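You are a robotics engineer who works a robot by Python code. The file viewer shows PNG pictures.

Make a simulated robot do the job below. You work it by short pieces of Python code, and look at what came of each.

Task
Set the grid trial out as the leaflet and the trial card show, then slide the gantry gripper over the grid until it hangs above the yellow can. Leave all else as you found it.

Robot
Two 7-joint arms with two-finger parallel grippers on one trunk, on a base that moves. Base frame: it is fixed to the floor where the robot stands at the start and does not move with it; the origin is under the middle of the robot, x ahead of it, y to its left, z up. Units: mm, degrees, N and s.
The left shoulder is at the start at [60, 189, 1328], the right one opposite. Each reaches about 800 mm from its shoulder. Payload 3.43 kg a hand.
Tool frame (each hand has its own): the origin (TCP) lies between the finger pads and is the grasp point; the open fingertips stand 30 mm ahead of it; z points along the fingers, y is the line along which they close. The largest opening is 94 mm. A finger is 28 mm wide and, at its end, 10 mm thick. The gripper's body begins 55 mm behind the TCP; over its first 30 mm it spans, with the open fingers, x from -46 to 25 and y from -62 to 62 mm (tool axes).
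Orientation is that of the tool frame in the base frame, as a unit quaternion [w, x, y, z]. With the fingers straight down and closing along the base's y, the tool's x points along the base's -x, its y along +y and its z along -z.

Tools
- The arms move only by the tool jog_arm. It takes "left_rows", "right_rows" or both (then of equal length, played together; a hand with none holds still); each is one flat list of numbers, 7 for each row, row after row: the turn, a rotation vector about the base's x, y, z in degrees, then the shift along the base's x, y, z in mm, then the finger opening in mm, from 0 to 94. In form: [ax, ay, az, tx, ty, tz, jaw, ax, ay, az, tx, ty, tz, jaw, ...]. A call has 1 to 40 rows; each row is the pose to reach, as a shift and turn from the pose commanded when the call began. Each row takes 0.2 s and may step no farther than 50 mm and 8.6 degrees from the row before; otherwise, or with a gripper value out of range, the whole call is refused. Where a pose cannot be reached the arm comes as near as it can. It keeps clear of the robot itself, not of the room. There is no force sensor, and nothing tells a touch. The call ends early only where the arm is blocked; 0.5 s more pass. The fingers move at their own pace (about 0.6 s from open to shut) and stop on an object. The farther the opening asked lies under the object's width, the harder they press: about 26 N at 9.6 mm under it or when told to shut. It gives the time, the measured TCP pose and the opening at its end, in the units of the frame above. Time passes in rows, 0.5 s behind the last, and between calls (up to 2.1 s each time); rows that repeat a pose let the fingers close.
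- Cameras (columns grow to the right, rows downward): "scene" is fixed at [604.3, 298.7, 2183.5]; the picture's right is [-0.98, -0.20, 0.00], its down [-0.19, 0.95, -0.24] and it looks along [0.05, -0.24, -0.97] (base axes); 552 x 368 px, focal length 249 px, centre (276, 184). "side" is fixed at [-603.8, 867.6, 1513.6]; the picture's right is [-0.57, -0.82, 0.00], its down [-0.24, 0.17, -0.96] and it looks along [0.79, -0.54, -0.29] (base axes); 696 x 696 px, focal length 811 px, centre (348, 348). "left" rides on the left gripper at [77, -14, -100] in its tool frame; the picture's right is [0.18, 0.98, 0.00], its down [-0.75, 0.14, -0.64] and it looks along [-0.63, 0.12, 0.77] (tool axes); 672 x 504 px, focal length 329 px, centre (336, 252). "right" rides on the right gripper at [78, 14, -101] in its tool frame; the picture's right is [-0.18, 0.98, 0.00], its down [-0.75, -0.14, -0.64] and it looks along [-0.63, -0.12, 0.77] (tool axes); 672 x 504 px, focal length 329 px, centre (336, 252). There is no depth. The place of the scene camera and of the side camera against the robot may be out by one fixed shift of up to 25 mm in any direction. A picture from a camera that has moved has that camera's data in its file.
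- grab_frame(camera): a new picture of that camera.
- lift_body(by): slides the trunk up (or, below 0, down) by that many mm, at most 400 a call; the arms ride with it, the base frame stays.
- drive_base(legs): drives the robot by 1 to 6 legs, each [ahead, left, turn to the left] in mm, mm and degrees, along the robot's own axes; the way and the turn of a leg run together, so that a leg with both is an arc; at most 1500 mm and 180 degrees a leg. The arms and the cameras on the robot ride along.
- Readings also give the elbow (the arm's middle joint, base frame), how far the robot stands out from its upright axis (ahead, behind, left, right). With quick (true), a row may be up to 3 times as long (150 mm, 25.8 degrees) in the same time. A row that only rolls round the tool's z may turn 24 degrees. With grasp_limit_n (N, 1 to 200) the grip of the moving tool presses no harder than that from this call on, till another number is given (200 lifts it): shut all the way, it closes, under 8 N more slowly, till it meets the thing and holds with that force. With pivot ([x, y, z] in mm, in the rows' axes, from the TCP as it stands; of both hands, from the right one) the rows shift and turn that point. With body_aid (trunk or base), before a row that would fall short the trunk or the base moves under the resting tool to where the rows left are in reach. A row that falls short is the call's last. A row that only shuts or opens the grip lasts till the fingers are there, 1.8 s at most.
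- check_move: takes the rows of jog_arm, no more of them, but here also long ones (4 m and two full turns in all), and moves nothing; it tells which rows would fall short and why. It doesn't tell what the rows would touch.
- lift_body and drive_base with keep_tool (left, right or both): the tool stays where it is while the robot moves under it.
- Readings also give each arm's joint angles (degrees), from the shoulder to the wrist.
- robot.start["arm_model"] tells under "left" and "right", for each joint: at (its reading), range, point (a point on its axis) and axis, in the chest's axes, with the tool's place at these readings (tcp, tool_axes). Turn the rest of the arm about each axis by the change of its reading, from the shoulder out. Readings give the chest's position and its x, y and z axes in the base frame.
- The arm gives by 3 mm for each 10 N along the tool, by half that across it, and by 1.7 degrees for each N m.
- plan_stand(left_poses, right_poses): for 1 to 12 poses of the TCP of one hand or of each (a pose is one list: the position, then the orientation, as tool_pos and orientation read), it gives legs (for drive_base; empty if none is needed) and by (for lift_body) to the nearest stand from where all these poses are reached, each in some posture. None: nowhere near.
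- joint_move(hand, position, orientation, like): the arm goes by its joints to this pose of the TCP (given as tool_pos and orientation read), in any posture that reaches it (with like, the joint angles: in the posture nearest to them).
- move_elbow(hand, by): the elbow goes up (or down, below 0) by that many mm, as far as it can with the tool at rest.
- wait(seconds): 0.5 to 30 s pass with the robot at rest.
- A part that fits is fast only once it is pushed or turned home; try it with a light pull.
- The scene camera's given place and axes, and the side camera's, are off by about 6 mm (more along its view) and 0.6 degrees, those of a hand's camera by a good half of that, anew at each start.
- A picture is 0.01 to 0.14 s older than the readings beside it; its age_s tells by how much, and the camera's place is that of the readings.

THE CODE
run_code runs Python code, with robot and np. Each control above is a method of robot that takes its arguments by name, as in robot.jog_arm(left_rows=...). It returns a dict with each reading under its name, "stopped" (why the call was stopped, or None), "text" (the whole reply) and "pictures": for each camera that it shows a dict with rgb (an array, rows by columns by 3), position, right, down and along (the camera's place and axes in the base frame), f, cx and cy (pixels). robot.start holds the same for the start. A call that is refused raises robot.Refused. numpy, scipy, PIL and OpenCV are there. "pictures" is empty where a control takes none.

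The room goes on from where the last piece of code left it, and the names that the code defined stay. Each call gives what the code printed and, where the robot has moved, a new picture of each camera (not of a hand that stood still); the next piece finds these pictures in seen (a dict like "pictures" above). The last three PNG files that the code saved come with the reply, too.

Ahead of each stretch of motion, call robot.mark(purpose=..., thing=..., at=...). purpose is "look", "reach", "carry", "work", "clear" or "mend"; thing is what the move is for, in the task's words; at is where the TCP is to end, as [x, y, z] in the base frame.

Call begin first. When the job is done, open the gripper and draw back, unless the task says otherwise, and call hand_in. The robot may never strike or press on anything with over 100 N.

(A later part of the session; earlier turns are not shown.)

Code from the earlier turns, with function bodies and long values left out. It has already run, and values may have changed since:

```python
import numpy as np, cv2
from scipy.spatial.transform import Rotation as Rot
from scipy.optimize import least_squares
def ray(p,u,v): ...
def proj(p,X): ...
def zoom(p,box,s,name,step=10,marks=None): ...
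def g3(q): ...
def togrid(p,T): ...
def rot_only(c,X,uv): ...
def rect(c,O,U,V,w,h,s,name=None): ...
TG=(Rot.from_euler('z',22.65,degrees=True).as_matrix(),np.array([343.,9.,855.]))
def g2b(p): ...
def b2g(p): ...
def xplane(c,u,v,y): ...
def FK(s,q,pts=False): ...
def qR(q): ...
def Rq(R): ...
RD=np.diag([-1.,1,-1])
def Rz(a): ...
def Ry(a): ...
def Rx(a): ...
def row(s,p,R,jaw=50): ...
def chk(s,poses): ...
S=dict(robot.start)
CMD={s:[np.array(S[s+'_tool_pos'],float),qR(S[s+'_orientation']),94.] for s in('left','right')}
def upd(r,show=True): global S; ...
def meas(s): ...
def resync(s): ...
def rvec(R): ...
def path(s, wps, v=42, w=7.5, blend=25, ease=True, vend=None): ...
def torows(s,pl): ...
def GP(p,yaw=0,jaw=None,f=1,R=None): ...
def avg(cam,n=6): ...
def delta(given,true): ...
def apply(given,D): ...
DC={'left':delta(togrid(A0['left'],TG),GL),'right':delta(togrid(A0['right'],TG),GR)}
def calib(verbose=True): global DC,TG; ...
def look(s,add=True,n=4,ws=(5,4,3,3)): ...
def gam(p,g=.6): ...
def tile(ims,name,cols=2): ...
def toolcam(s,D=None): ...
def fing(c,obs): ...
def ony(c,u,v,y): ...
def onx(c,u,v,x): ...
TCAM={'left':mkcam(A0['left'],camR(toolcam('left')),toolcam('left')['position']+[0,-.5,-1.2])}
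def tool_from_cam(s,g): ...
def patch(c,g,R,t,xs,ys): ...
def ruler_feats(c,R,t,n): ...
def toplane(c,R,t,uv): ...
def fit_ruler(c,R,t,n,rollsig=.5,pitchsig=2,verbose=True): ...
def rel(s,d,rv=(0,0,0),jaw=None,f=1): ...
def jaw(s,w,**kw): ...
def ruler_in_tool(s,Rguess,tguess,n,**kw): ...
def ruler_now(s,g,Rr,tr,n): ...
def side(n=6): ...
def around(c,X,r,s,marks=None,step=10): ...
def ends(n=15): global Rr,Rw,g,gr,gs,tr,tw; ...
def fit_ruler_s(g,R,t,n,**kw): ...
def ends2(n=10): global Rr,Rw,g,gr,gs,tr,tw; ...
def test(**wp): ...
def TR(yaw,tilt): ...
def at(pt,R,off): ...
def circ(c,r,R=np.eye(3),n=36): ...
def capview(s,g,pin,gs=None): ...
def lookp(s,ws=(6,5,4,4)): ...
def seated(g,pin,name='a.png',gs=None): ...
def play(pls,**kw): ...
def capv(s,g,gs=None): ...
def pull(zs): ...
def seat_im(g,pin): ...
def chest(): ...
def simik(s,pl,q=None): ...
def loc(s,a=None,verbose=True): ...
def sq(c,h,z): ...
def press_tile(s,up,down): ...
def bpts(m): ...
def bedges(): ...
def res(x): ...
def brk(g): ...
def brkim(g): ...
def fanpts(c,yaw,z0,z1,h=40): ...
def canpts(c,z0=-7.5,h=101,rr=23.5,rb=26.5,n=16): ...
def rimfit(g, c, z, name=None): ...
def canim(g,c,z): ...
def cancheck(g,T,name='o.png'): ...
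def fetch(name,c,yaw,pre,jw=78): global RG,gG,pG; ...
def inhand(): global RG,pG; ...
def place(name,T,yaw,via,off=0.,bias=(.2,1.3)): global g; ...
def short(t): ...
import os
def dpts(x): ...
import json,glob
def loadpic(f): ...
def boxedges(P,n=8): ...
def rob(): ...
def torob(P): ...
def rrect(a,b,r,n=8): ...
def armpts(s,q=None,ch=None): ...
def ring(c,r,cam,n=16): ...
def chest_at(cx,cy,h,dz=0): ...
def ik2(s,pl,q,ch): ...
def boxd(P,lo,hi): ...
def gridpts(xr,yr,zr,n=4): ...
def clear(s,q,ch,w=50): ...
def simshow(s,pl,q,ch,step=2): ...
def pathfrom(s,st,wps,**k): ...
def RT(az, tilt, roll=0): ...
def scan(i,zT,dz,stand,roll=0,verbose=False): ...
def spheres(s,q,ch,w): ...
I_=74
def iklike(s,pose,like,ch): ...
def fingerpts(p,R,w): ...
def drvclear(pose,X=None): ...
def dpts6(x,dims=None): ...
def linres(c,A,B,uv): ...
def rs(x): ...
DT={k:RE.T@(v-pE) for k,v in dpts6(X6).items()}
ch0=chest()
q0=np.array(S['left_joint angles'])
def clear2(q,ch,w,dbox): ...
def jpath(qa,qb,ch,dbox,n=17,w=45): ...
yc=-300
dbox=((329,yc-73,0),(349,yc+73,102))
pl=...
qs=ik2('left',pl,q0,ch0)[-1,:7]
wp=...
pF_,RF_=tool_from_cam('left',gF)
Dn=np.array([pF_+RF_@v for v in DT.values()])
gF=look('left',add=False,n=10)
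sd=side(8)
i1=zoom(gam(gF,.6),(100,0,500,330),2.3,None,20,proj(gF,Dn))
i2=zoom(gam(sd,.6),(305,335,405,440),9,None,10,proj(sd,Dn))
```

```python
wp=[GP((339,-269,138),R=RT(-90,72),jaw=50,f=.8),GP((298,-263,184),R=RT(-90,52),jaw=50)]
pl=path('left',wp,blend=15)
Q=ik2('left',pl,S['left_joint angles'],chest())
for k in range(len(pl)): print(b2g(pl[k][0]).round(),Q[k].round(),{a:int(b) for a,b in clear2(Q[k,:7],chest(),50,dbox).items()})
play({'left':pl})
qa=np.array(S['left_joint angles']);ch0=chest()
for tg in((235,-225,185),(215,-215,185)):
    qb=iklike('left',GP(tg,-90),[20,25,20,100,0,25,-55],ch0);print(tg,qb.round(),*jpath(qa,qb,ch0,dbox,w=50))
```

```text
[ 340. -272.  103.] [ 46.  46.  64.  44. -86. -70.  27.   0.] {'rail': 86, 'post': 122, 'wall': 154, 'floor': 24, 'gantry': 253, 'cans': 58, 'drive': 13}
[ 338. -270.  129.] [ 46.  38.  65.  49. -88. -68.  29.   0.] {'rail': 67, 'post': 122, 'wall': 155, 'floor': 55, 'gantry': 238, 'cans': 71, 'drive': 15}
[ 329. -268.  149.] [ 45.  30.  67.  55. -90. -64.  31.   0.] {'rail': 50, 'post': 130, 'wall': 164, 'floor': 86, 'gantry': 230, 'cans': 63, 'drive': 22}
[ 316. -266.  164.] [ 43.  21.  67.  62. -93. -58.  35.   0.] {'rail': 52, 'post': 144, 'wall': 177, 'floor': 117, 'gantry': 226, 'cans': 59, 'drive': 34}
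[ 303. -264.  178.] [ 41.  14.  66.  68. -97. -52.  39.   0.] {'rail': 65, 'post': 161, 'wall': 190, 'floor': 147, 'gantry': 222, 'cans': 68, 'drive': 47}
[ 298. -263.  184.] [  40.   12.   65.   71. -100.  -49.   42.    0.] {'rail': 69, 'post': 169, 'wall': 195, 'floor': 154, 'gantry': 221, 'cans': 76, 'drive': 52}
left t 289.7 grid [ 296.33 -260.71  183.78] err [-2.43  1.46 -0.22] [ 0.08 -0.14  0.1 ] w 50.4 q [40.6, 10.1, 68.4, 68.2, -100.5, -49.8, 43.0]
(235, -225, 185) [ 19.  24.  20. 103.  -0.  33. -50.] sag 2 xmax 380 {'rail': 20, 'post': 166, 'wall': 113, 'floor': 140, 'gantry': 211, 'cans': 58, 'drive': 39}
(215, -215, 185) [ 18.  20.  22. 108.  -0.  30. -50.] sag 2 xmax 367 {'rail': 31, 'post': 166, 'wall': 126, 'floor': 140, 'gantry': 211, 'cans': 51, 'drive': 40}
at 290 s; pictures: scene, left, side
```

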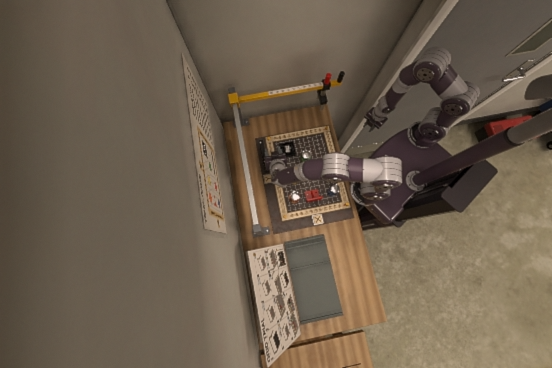

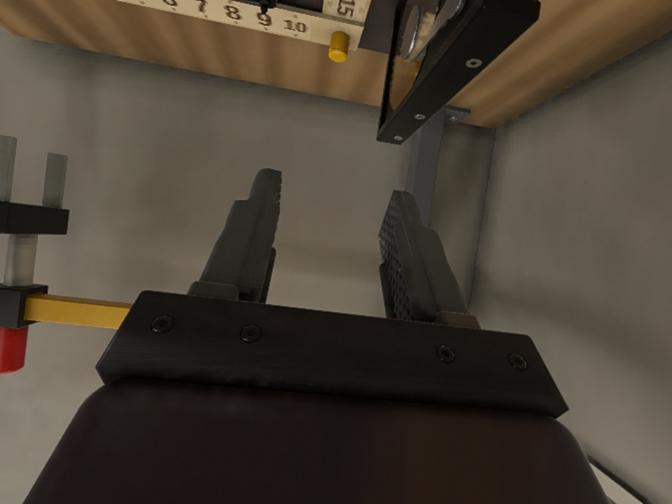

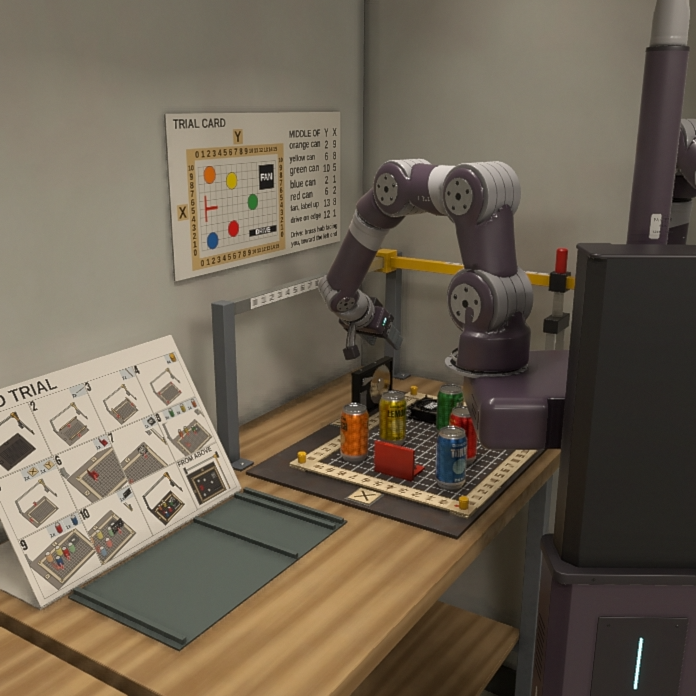

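```python
tg=(205,-208,180);qb=iklike('left',GP(tg,-90),[20,22,20,106,0,28,-52],ch0);print(qb.round(),*jpath(qa,qb,ch0,dbox,w=50))
pT,RT2=GP(tg,-90)[:2];x,y,z,w=Rot.from_matrix(RT2).as_quat()
robot.mark(purpose="reach",thing="drive",at=g2b((338,-300,112)).tolist())
r=robot.joint_move(hand='left',position=pT.tolist(),orientation=[w,x,y,z],like=qb.tolist());upd(r);print(r['text'])
CMD['left'][0],CMD['left'][1]=pT,RT2
g=loc('left');gH=g;p,R=tool_from_cam('left',g);print(p,rvec(R@RD.T),b2g(meas('left')[0]))
X7=np.array([337.7,-299.5,50.6,0,0,0]);D7=np.array(list(dpts6(X7).values()))
zoom(gam(g,.7),(0,0,672,504),2,'a.png',20,proj(g,D7))
```

```text
[ 18.  20.  22. 111.  -0.  27. -49.] sag 3 xmax 360 {'rail': 37, 'post': 166, 'wall': 134, 'floor': 136, 'gantry': 211, 'cans': 44, 'drive': 38}
clock: 292.2
left_tool_pos: [608.1, -100.5, 1037.7]
left_orientation: [0.0, 0.552, 0.834, 0.0]
left_width: 50.4
left_joint angles: [17.9, 12.2, 42.2, 98.0, -0.2, 27.4, -49.6]
left_elbow: [457.6, -55.1, 1466.6]
right_tool_pos: [254.4, -392.4, 964.8]
right_orientation: [0.0, -0.48, 0.877, -0.001]
right_width: 27.8
right_joint angles: [-11.0, 4.5, 60.5, 114.7, -41.8, 0.0, -39.8]
right_elbow: [220.0, -376.3, 1443.1]
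trunk travel left (down, up): [-794.0, 196.0]
robot x, y, heading: [124.5, -118.2, -35.2]
stands out: [434.0, 249.0, 348.0, 265.0]
chest position: [125.6, -118.4, 1246.8]
chest axes: [[0.8172, -0.5764, -0.0011], [0.5764, 0.8172, -0.0005], [0.0012, -0.0002, 1.0]]
loc left 113 11 shift [-1.11 -0.67  0.1 ] [-0.01 -0.02  0.  ] med 0.19
[ 203.16 -208.21  179.39] [  0.11  -0.05 -89.8 ] [ 204.74 -209.21  181.18]
at 292 s; pictures: scene, left, side, a.png
```

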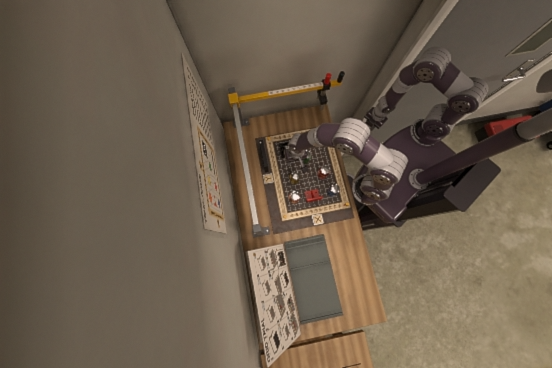

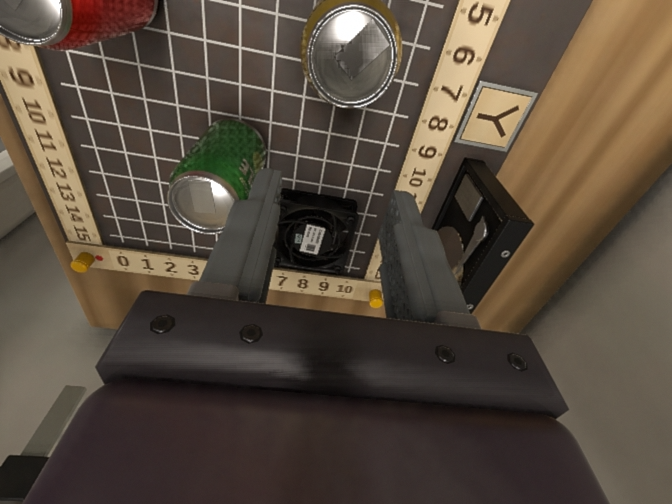

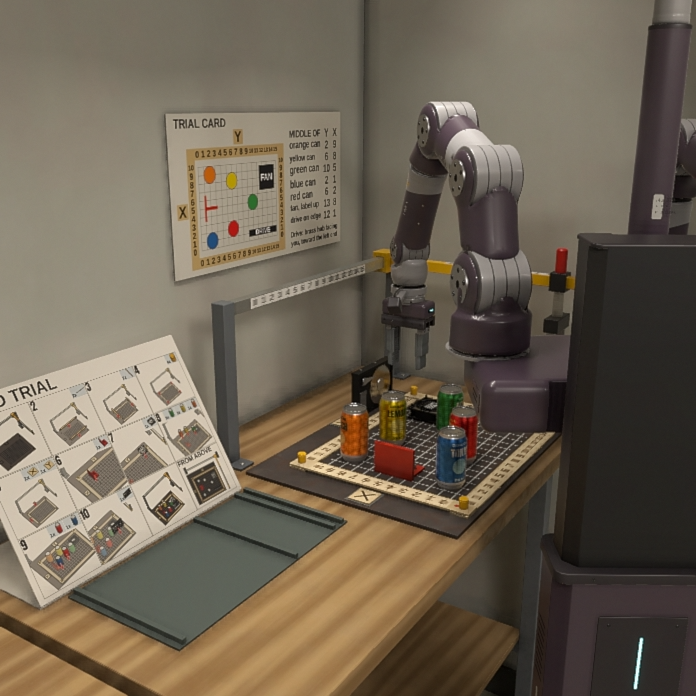

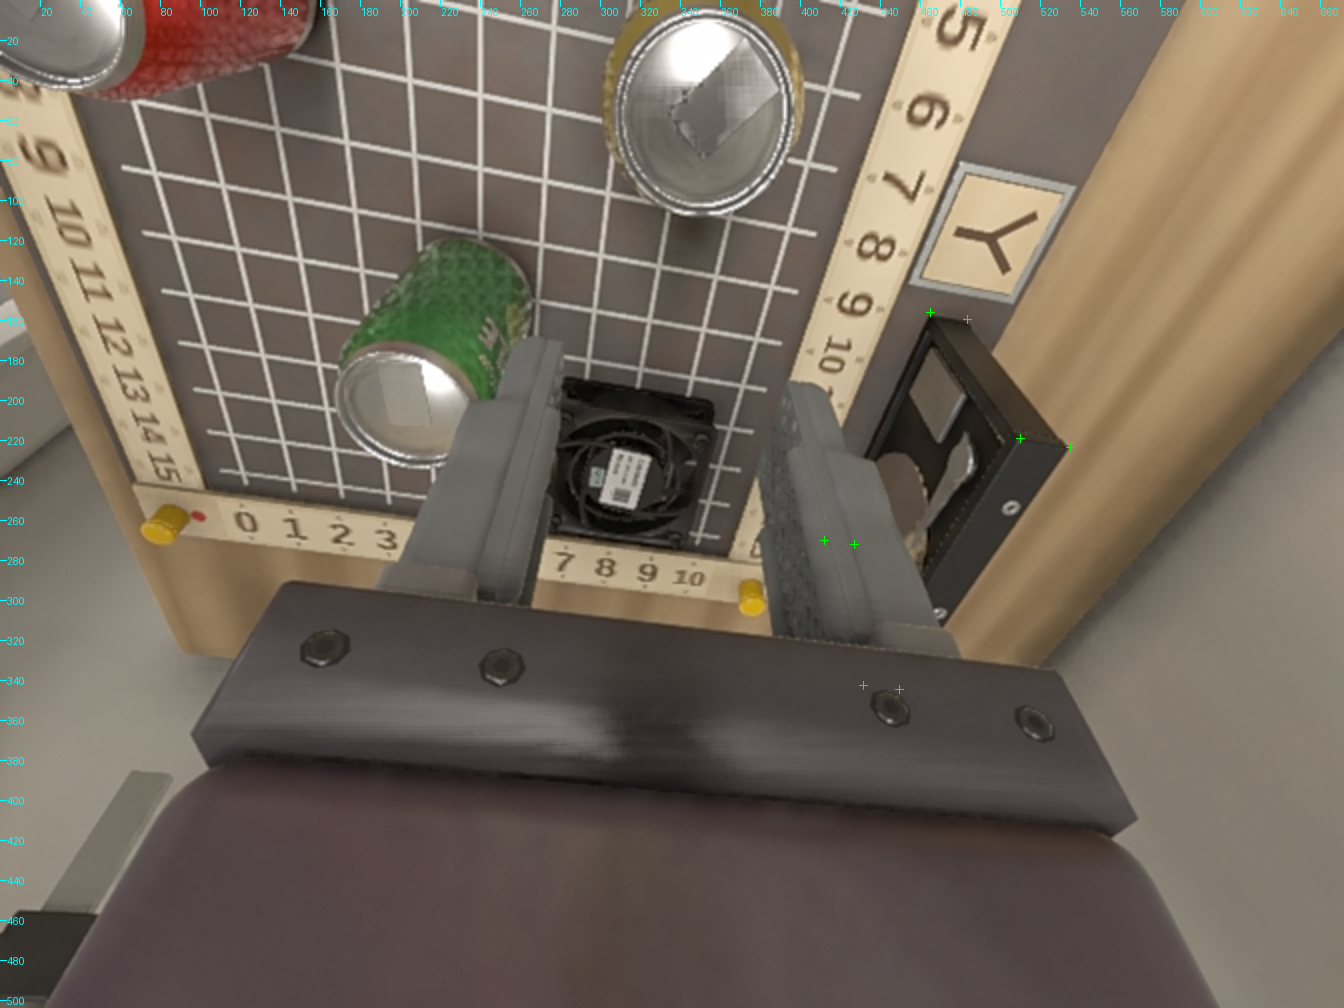

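```python
c=TCAM['left']
for uv in((281,210),(236,200),(281,171),(397,225),(393,190)):
    d=ray(c,*uv);print(uv,(c['position']+d*(14-c['position'][0])/d[0]).round(1))
def rs(x):
    P=dpts6(np.r_[x[0],x[1],x[2]/2,0,0,x[3]],(146,x[2],x[4]))
    return np.r_[np.concatenate([proj(gH,P[k])-uv for k,uv in(((-1,1,0),(464.8,158)),((1,1,0),(482.5,161.3)),((-1,1,1),(507.8,218.5)),((1,1,1),(533.5,223.2)))]),linres(gH,P[(1,1,1)],P[(1,-1,1)],(472,313)),linres(gH,P[(-1,1,0)],P[(-1,-1,0)],(435,225))]
so=least_squares(rs,[337.7,-299.5,101,0,18.6]);print(so.x,so.fun.round(1))
wpG=[GP((300,-275,165),-90,46),GP((338,-301,145),-90,46),GP((338,-301,113.5),-90,46,.5)]
wpC=[GP((336,-301,140),-90,0,.6),GP((300,-305,190),-80,0),GP((225,-318,240),-45,0),GP((120,-325,240),15,0),GP((40,-310,236),80,0),GP((26,-304.8,200),90,0),GP((26,-304.8,125),90,0),GP((26,-304.8,113),90,0,.2)]
print(test(left=wpG+wpC))
pl=path('left',wpG);Q=simshow('left',pl,S['left_joint angles'],chest(),1)
pl2=pathfrom('left',pl[-1],wpC);Q2=simshow('left',pl2,Q[-1,:7],chest(),3)
```

```text
(281, 210) [ 14.  -22.4  -0.9]
(236, 200) [ 14.  -39.5   1.2]
(281, 171) [ 14.  -26.3  29.8]
(397, 225) [14.  23.2  0.8]
(393, 190) [14.  25.6 29.3]
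[ 339.22 -301.18   98.66    1.04   18.52] [-0.3 -0.1  1.  -0.3  0.2  0.7 -0.6 -0.4 -0.  -0.2]
every row is in reach
0 [ 213. -214.  179.] [ 18.  14.  41.  96.  -0.  29. -50.   0.] {'rail': 152, 'post': 260, 'wall': 280, 'floor': 148, 'gantry': 231, 'cans': 51}
1 [ 237. -231.  175.] [ 18.  20.  39.  90.  -0.  32. -50.   0.] {'rail': 129, 'post': 255, 'wall': 257, 'floor': 144, 'gantry': 214, 'cans': 56}
2 [ 268. -252.  170.] [ 19.  27.  35.  81.  -0.  36. -51.   0.] {'rail': 98, 'post': 252, 'wall': 226, 'floor': 139, 'gantry': 193, 'cans': 73}
3 [ 298. -273.  163.] [ 19.  35.  31.  73.  -0.  40. -51.   0.] {'rail': 69, 'post': 255, 'wall': 196, 'floor': 132, 'gantry': 172, 'cans': 99}
4 [ 324. -291.  150.] [ 19.  43.  28.  65.  -0.  44. -51.   0.] {'rail': 50, 'post': 261, 'wall': 170, 'floor': 120, 'gantry': 156, 'cans': 125}
5 [ 336. -300.  133.] [ 19.  49.  26.  60.  -0.  46. -51.   0.] {'rail': 37, 'post': 265, 'wall': 157, 'floor': 102, 'gantry': 151, 'cans': 137}
6 [ 338. -301.  119.] [ 19.  51.  25.  58.  -0.  45. -51.   0.] {'rail': 35, 'post': 265, 'wall': 156, 'floor': 88, 'gantry': 148, 'cans': 137}
7 [ 338. -301.  113.] [ 19.  52.  26.  58.  -0.  44. -51.   0.] {'rail': 34, 'post': 265, 'wall': 156, 'floor': 83, 'gantry': 147, 'cans': 137}
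0 [ 337. -301.  121.] [ 19.  51.  26.  59.  -0.  45. -51.   0.] {'rail': 36, 'post': 266, 'wall': 156, 'floor': 90, 'gantry': 148, 'cans': 138}
3 [ 293. -306.  193.] [ 16.  36.  28.  70.  -0.  47. -34.   0.] {'rail': 68, 'post': 302, 'wall': 196, 'floor': 163, 'gantry': 134, 'cans': 144}
6 [ 245. -314.  226.] [11. 27. 29. 77. -0. 47. -7.  0.] {'rail': 114, 'post': 362, 'wall': 242, 'floor': 196, 'gantry': 124, 'cans': 129}
9 [ 203. -319.  240.] [ 6. 21. 31. 83. -0. 45. 20.  0.] {'rail': 156, 'post': 390, 'wall': 284, 'floor': 209, 'gantry': 119, 'cans': 123}
12 [ 165. -322.  240.] [ 1. 17. 32. 88. -0. 43. 46.  0.] {'rail': 197, 'post': 406, 'wall': 325, 'floor': 209, 'gantry': 119, 'cans': 113}
15 [ 127. -324.  240.] [-4. 14. 34. 91. -0. 41. 73.  0.] {'rail': 235, 'post': 431, 'wall': 363, 'floor': 209, 'gantry': 85, 'cans': 112}
18 [  98. -321.  239.] [-7. 11. 35. 95. -0. 39. 99.  0.] {'rail': 262, 'post': 445, 'wall': 390, 'floor': 208, 'gantry': 56, 'cans': 110}
21 [  71. -316.  238.] [-11.   8.  36.  98.  -0.  37. 124.   0.] {'rail': 289, 'post': 462, 'wall': 417, 'floor': 207, 'gantry': 40, 'cans': 113}
24 [  44. -310.  234.] [-15.   6.  38. 101.  -0.  35. 150.   0.] {'rail': 318, 'post': 473, 'wall': 446, 'floor': 203, 'gantry': 39, 'cans': 116}
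27 [  26. -305.  152.] [-18.  14.  45.  99.  -0.  22. 166.   0.] {'rail': 340, 'post': 471, 'wall': 467, 'floor': 121, 'gantry': 46, 'cans': 73}
30 [  26. -305.  113.] [-18.  20.  48.  95.  -0.  17. 166.   0.] {'rail': 340, 'post': 469, 'wall': 467, 'floor': 83, 'gantry': 46, 'cans': 67}
at 292 s; pictures: scene, side
```

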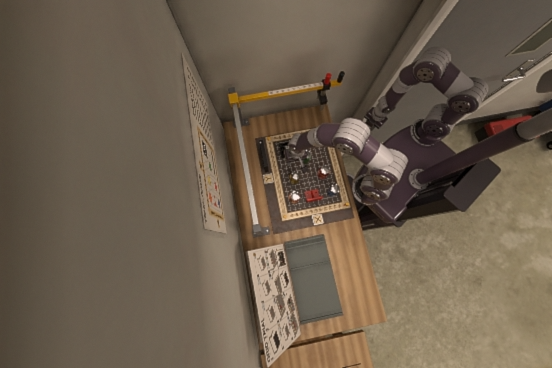

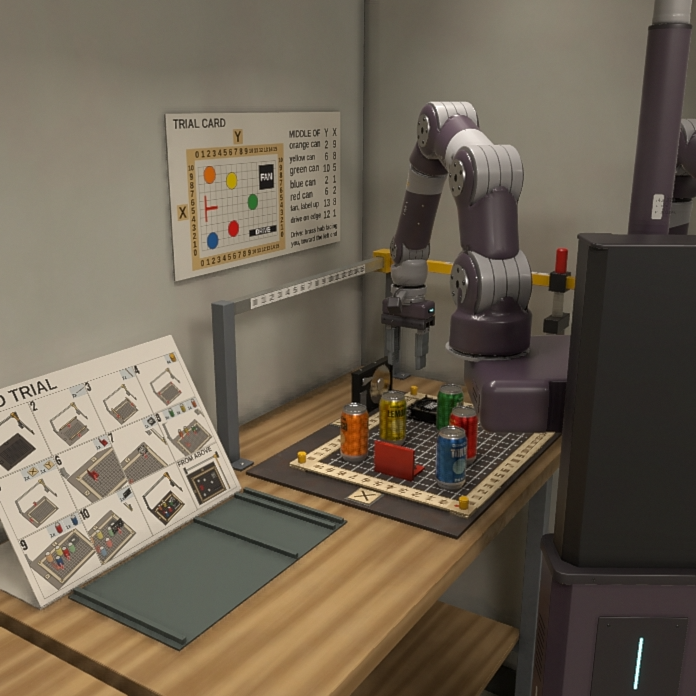

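```python
wpG=[GP((305,-278,165),-90,48),GP((339,-301,148),-90,48),GP((339,-301,105),-90,48,.5)]
play({'left':path('left',wpG)})
g=loc('left');gI=g;p,R=tool_from_cam('left',g);print(p,rvec(R@RD.T))
X7=np.array([338.5,-301,50.3,0,0,0]);D7=np.array(list(dpts6(X7,(146,100.6,18.6)).values()))
zoom(gam(g,.6),(180,0,500,330),3.5,'a.png',20,proj(g,boxedges(dpts6(X7,(146,100.6,18.6)),5)))
```

```text
left t 294.3 grid [ 339.66 -301.32  105.17] err [ 0.73 -0.04  0.17] [0.06 0.1  0.25] w 49.2 q [19.7, 53.4, 25.7, 56.5, 0.0, 44.4, -51.5]
loc left 24 15 shift [ 0.79 -0.01  1.07] [-0.08 -0.05 -0.05] med 0.42
[ 339.36 -302.45  104.63] [  0.08   0.19 -89.81]
at 294 s; pictures: scene, left, side, a.png
```

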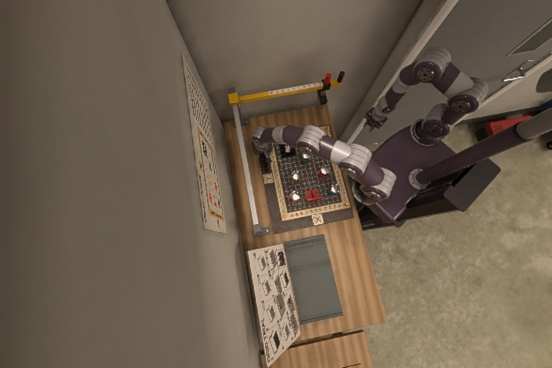

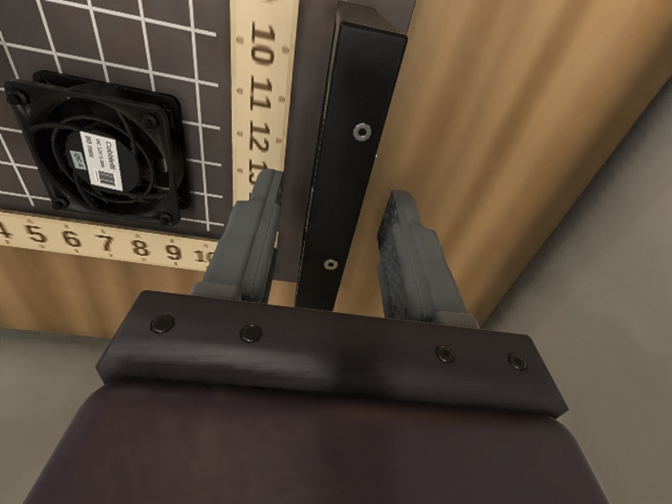

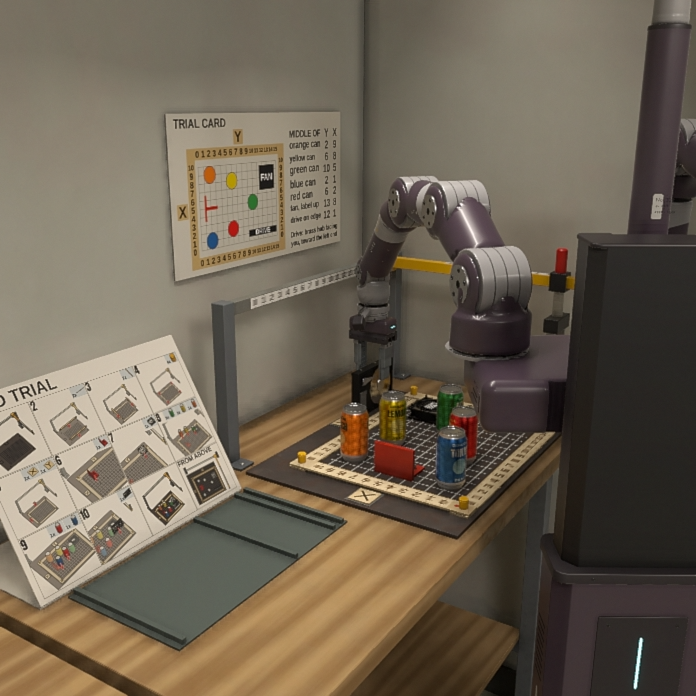

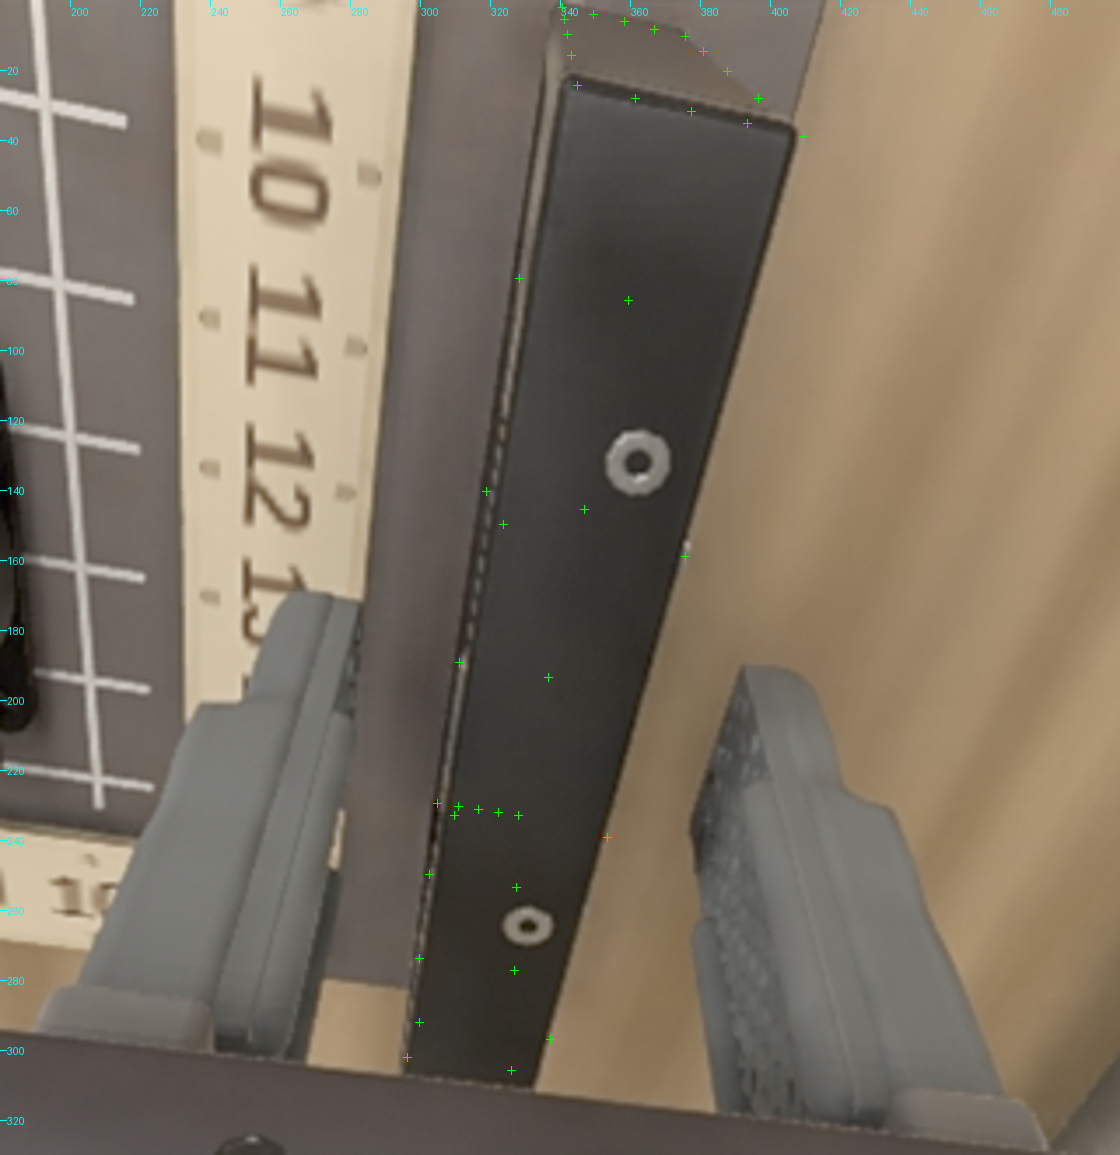

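```python
play({'left':[rel('left',(-.8,.5,0),jaw=34)[:3],rel('left',(-.8,.5,0),jaw=24)[:3],rel('left',(-.8,.5,0),jaw=0)[:3],rel('left',(-.8,.5,0),jaw=0)[:3]]})
g=loc('left');gJ=g;pJ,RJ=tool_from_cam('left',g);print(pJ,rvec(RJ@RD.T))
zoom(gam(g,.6),(260,0,440,320),3.6,'a.png',10,proj(g,boxedges(dpts6(X7,(146,100.6,18.6)),5)))
```

```text
left t 296.0 grid [ 338.21 -302.44  105.68] err [ 0.76 -1.79  0.67] [ 0.25 -0.03  0.15] w 23.9 q [19.6, 52.9, 26.0, 57.1, -0.3, 43.9, -51.2]
loc left 26 19 shift [0.8  0.82 1.13] [ 0.02 -0.01  0.03] med 0.44
[ 337.52 -301.92  104.85] [  0.27   0.1  -89.83]
at 296 s; pictures: scene, left, side, a.png
```

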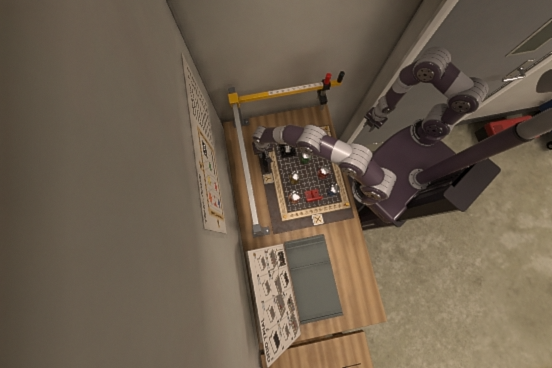

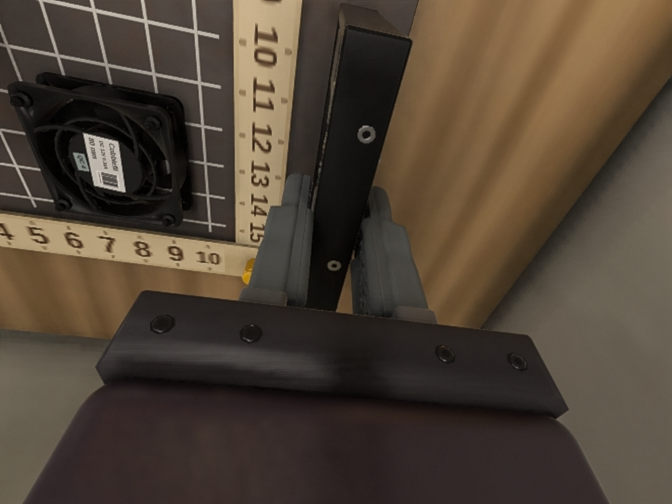

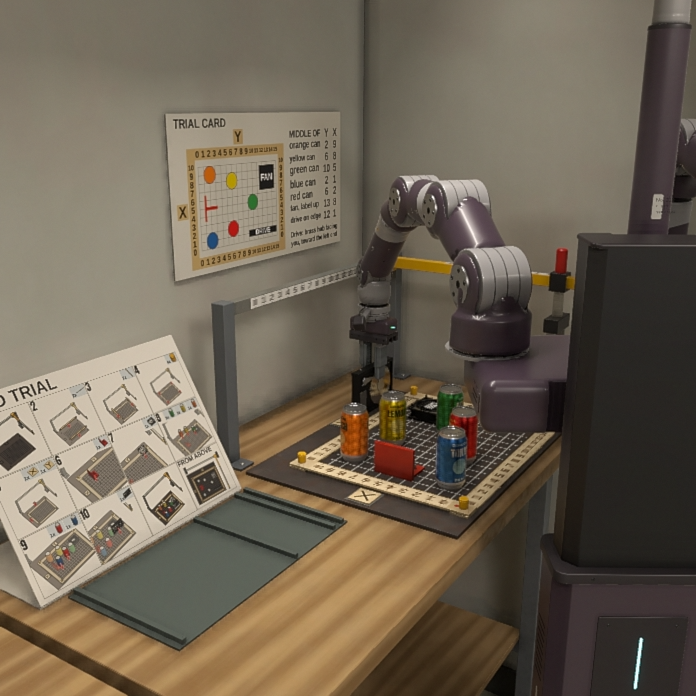

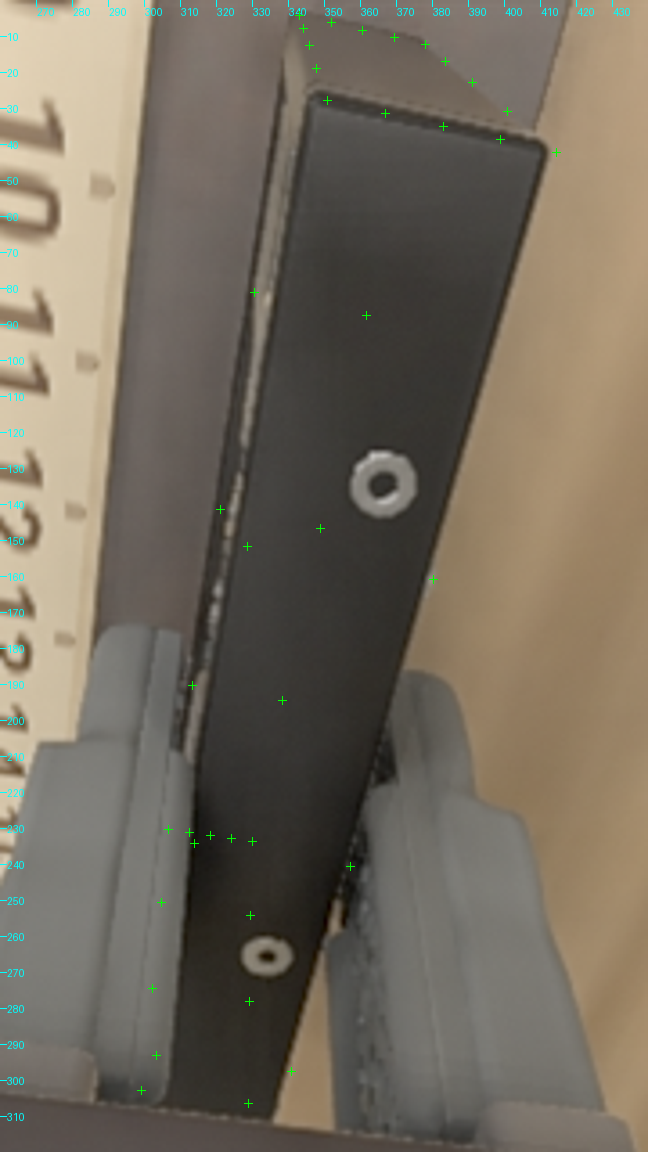

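```python
robot.mark(purpose="carry",thing="drive",at=g2b((25.4,-304.8,105)).tolist())
play({'left':path('left',[GP((335,-301,126),-90,0,.4)],blend=12)})
g=loc('left');gK=g;pK,RK=tool_from_cam('left',g);print(pK)
a=gam(gJ,.6)['rgb'].copy();a[...,1]=gam(gK,.6)['rgb'][...,1]
zoom({'rgb':a},(260,0,440,320),3.6,'a.png',10)
```

```text
left t 297.3 grid [ 333.24 -301.87  126.08] err [-1.28 -1.49  0.08] [ 0.09 -0.06  0.15] w 19.6 q [19.2, 49.4, 26.3, 59.4, -0.2, 44.7, -50.9]
loc left 32 18 shift [-0.47 -2.21 -0.24] [-0.01 -0.05  0.09] med 0.42
[ 333.03 -303.16  124.26]
at 297 s; pictures: scene, left, side, a.png
```

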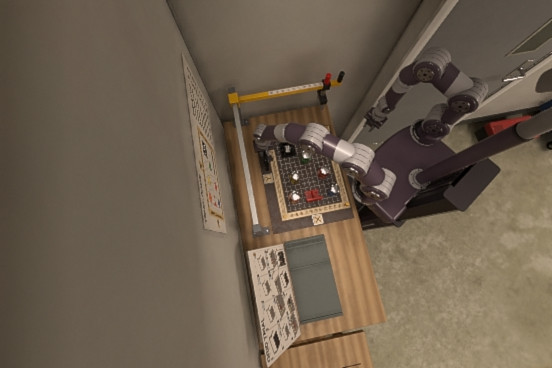

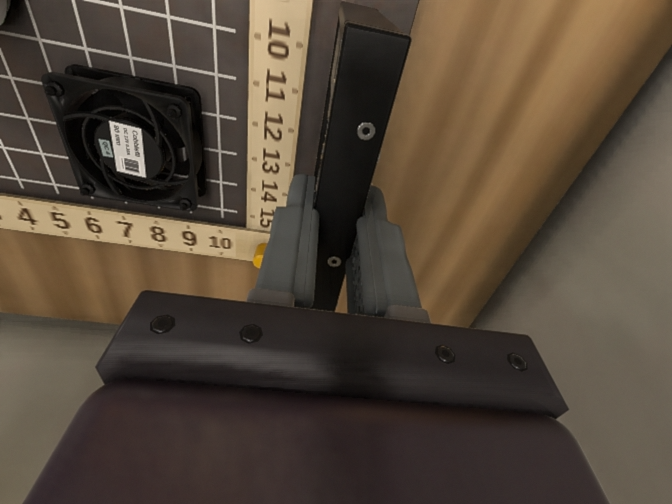

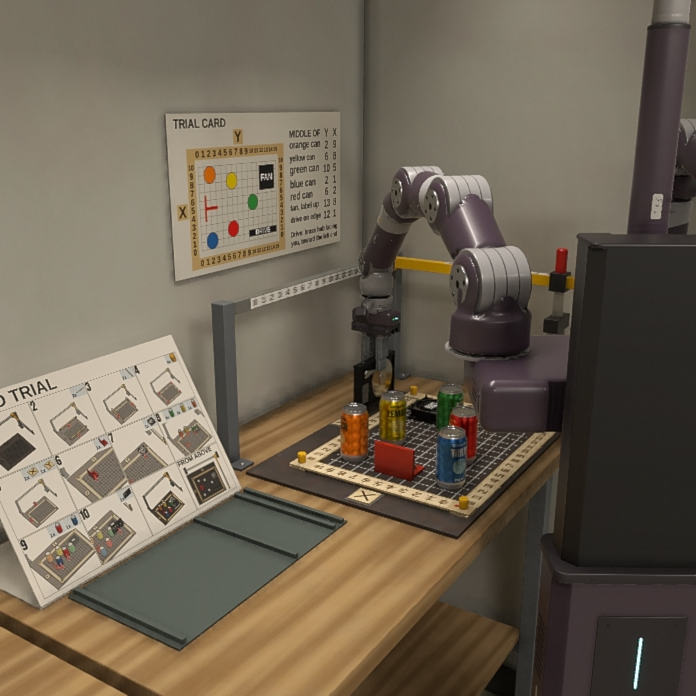

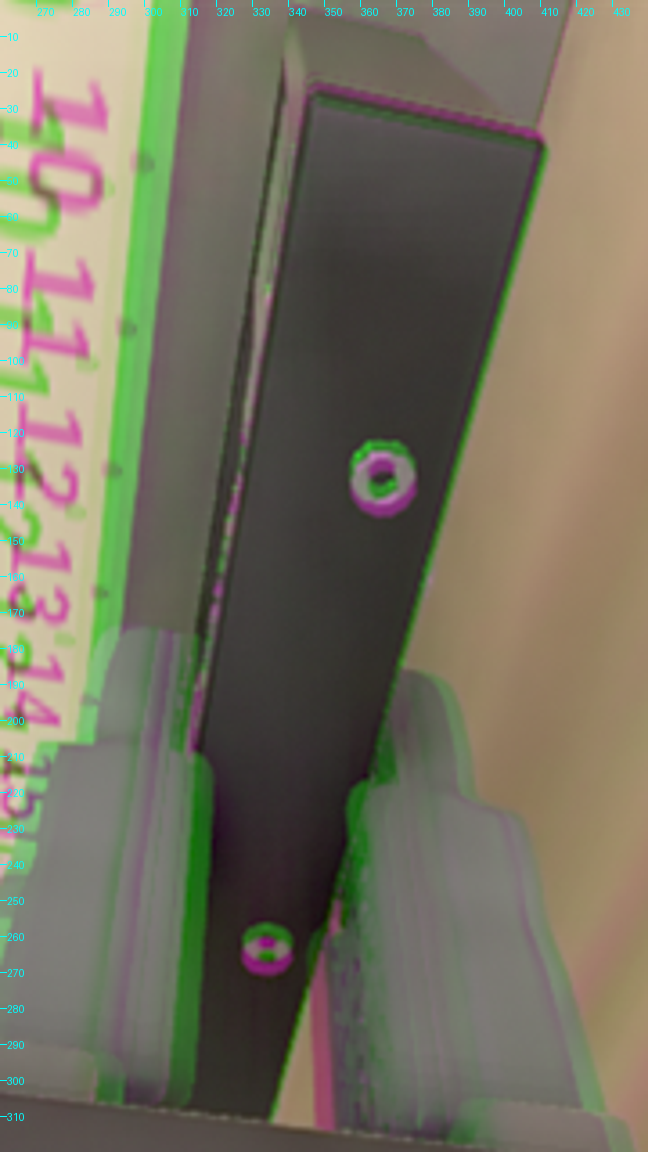

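```python
wpC=[GP((300,-305,192),-80,0),GP((232,-318,240),-48,0),GP((120,-325,242),15,0),GP((40,-308,238),82,0),GP((26,-304,200),90,0),GP((26,-304,150),90,0),GP((26,-304,119),90,0,.5)]
pl=path('left',wpC)
play({'left':pl})
g=loc('left');gL=g;pL,RL=tool_from_cam('left',g);print(pL,rvec(RL@RD.T))
X8=np.array([25.4,-304.8,pL[2]-106.5+50.3,0,0,180]);dm=(146,100.6,19.2)
sd=side(8);gr=look('right',add=False,n=6)
i1=zoom(gam(g,.6),(240,0,460,320),3,None,10,proj(g,boxedges(dpts6(X8,dm),5)))
i2=around(gam(sd,.5),X8[:3],55,8,np.array(list(dpts6(X8,dm).values())))
tile([i1,i2],'a.png')
```

```text
left t 304.2 grid [  25.32 -304.09  117.09] err [-0.59 -0.35 -1.91] [-0.    0.   -0.26] w 19.6 q [-17.5, 19.0, 47.4, 96.6, 0.0, 17.0, 165.2]
loc left 94 11 shift [ 0.13 -1.46  0.01] [ 0.04  0.07 -0.05] med 0.24
[  24.21 -303.36  117.15] [ 0.03  0.04 89.82]
at 304 s; pictures: scene, left, side, a.png
```

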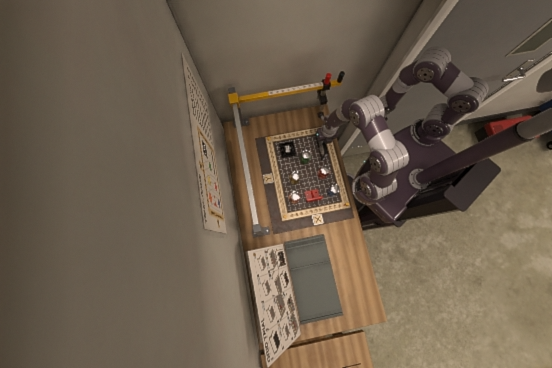

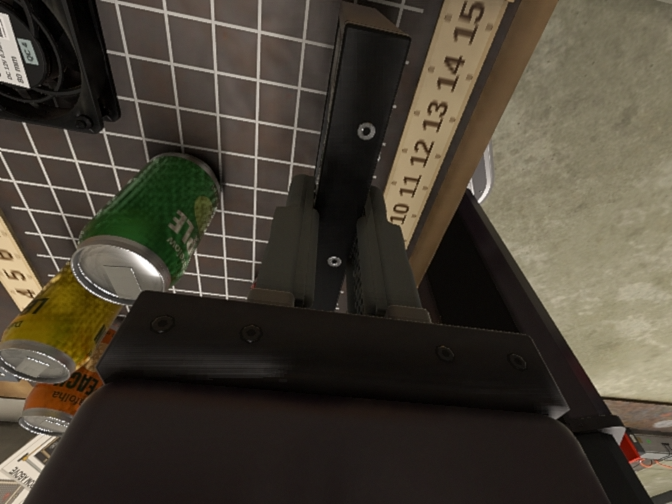

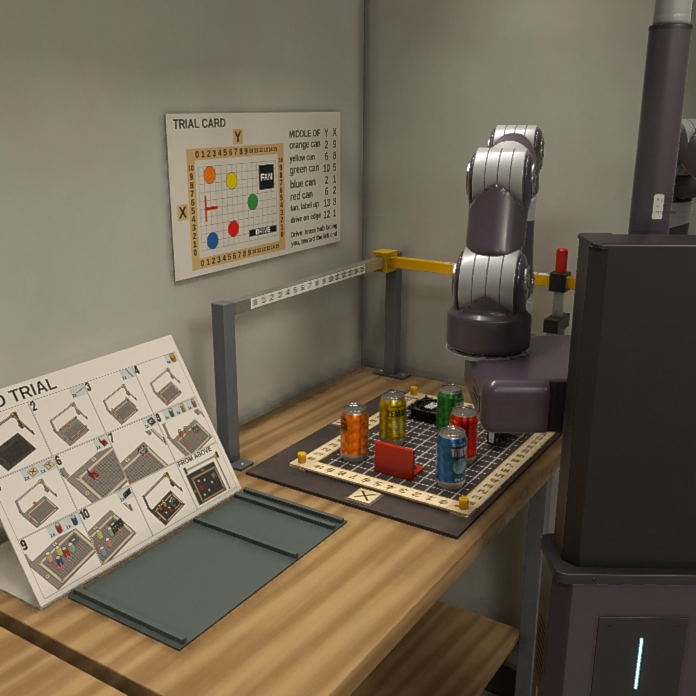

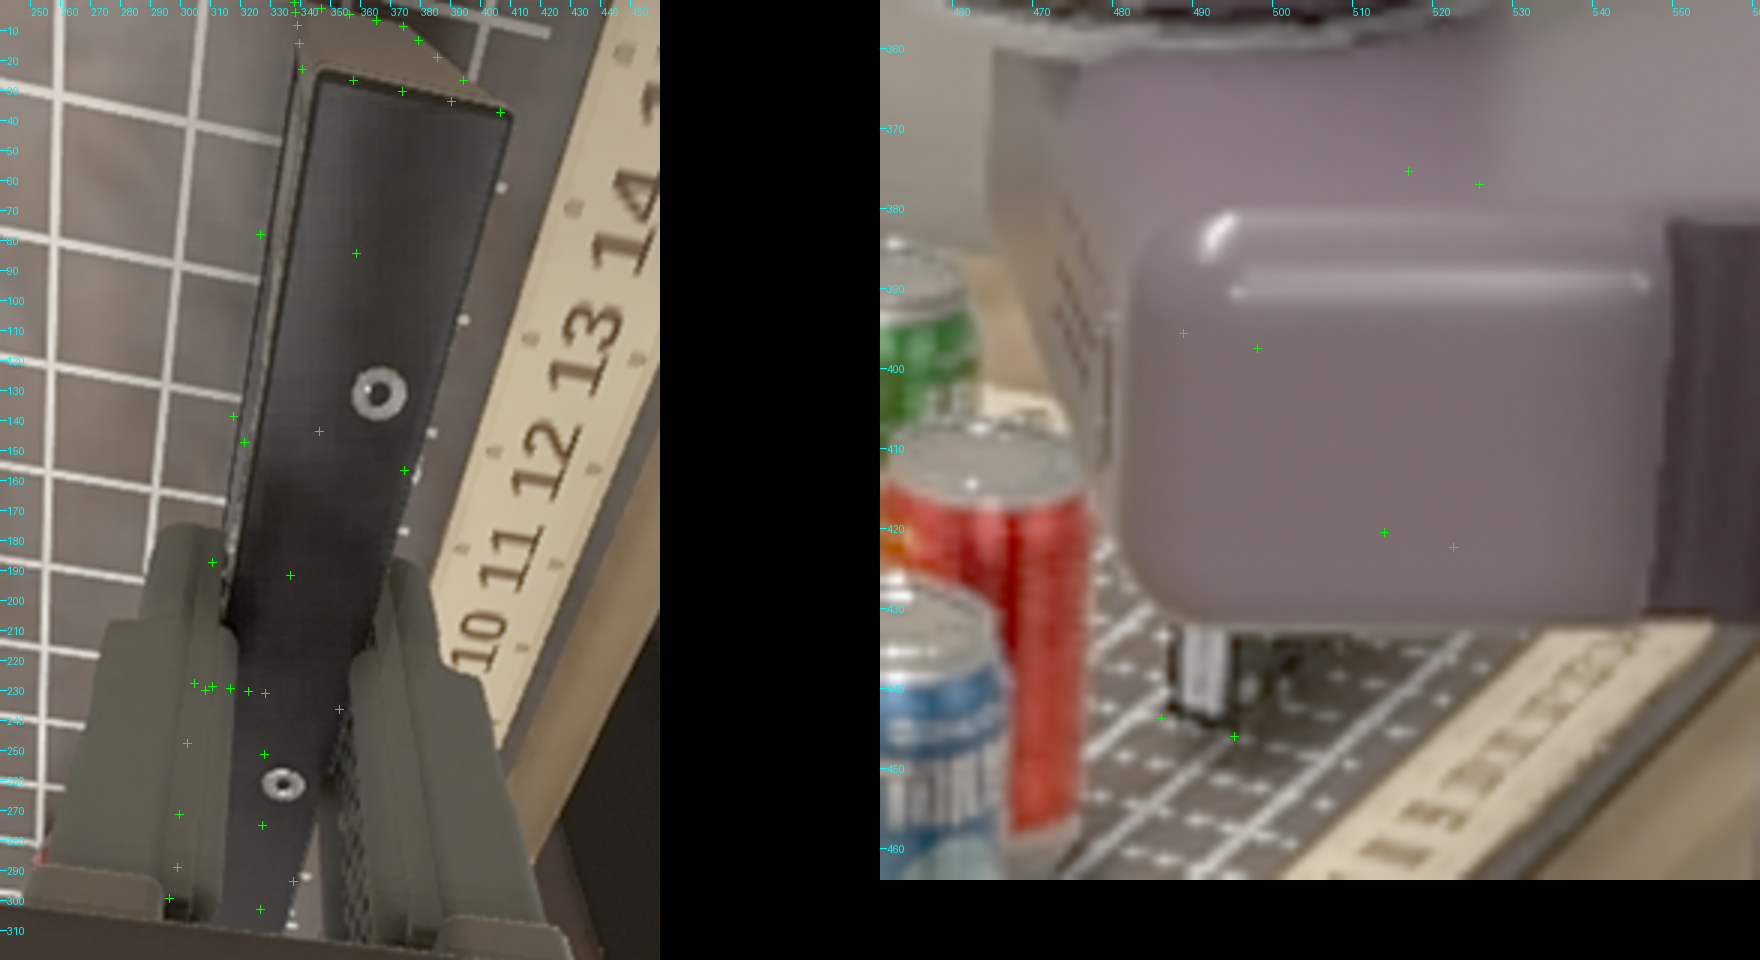

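```python
zoom(gam(gr,.6),(0,200,400,504),3,'a.png',20,proj(gr,np.array(list(dpts6(X8,dm).values()))))
sd=side(20)
i1=zoom(gam(sd,.9),(80,495,150,575),11,None,100);i2=zoom(gam(sd,.9),(135,445,240,535),9,None,100)
tile([i1,i2],'b.png')
# earlier hand pictures that saw the leaflet closely
LP=np.array([[330+.58*z,y,z] for y,z in((470,50),(380,50),(210,50))])
last=None
for f in [f for f in sorted(glob.glob('pics/*.json'),key=lambda f:int(os.path.basename(f).split('_')[0])) if 'left' in f or 'right' in f]:
    j=json.load(open(f));s=f.split('_')[-1].split('.')[0]
    p={k:(np.array(v,float) if isinstance(v,list) else v) for k,v in j.items()};p['rgb']=None
    g_=apply(togrid(p,TG),DC[s]);dd=(LP-g_['position'])@g_['along']
    if dd.min()<30: continue
    uv=proj(g_,LP);vis=(uv[:,0]>0)&(uv[:,0]<672)&(uv[:,1]>0)&(uv[:,1]<504)&((uv[:,1]<290)|(uv[:,0]<70)|(uv[:,0]>590))
    key=(s,tuple((g_['position']/25).round()))
    if vis.any() and key!=last and s=='left': print(f,g_['position'].round(),vis,np.linalg.norm(LP-g_['position'],axis=1).round())
    if s=='left': last=key
```

```text
pics/000_left.json [-162.  -20.  522.] [ True  True  True] [857. 809. 739.]
pics/070_left.json [ -68. -216.  520.] [False  True  True] [935. 871. 765.]
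pics/099_left.json [208. 272. 201.] [ True  True False] [291. 239. 223.]
pics/118_left.json [207. 245. 183.] [ True False False] [302. 243. 205.]
pics/194_left.json [125. 438. 142.] [False False  True] [253. 258. 340.]
pics/243_left.json [232. 493. 187.] [ True  True False] [188. 219. 339.]
pics/298_left.json [284. 471. 172.] [ True  True False] [143. 169. 297.]
pics/305_left.json [287. 470. 139.] [ True False False] [115. 146. 285.]
pics/313_left.json [ 67.  16. 164.] [False  True False] [552. 480. 369.]
pics/330_left.json [ 66.  14. 147.] [False  True False] [551. 479. 366.]
pics/514_left.json [-37. 530. 181.] [False  True False] [421. 443. 526.]
pics/760_left.json [155. 161. 139.] [False  True False] [381. 313. 228.]
pics/854_left.json [ 43. -43. 195.] [False  True False] [620. 548. 431.]
pics/874_left.json [ 42. -42. 178.] [False  True False] [615. 543. 425.]
pics/1077_left.json [148. -60. 185.] [False False  True] [586. 507. 369.]
pics/1101_left.json [-69. 275. 176.] [ True False False] [486. 458. 450.]
pics/1484_left.json [  38. -386.  223.] [False False  True] [931. 848. 699.]
at 304 s; pictures: a.png, b.png
```

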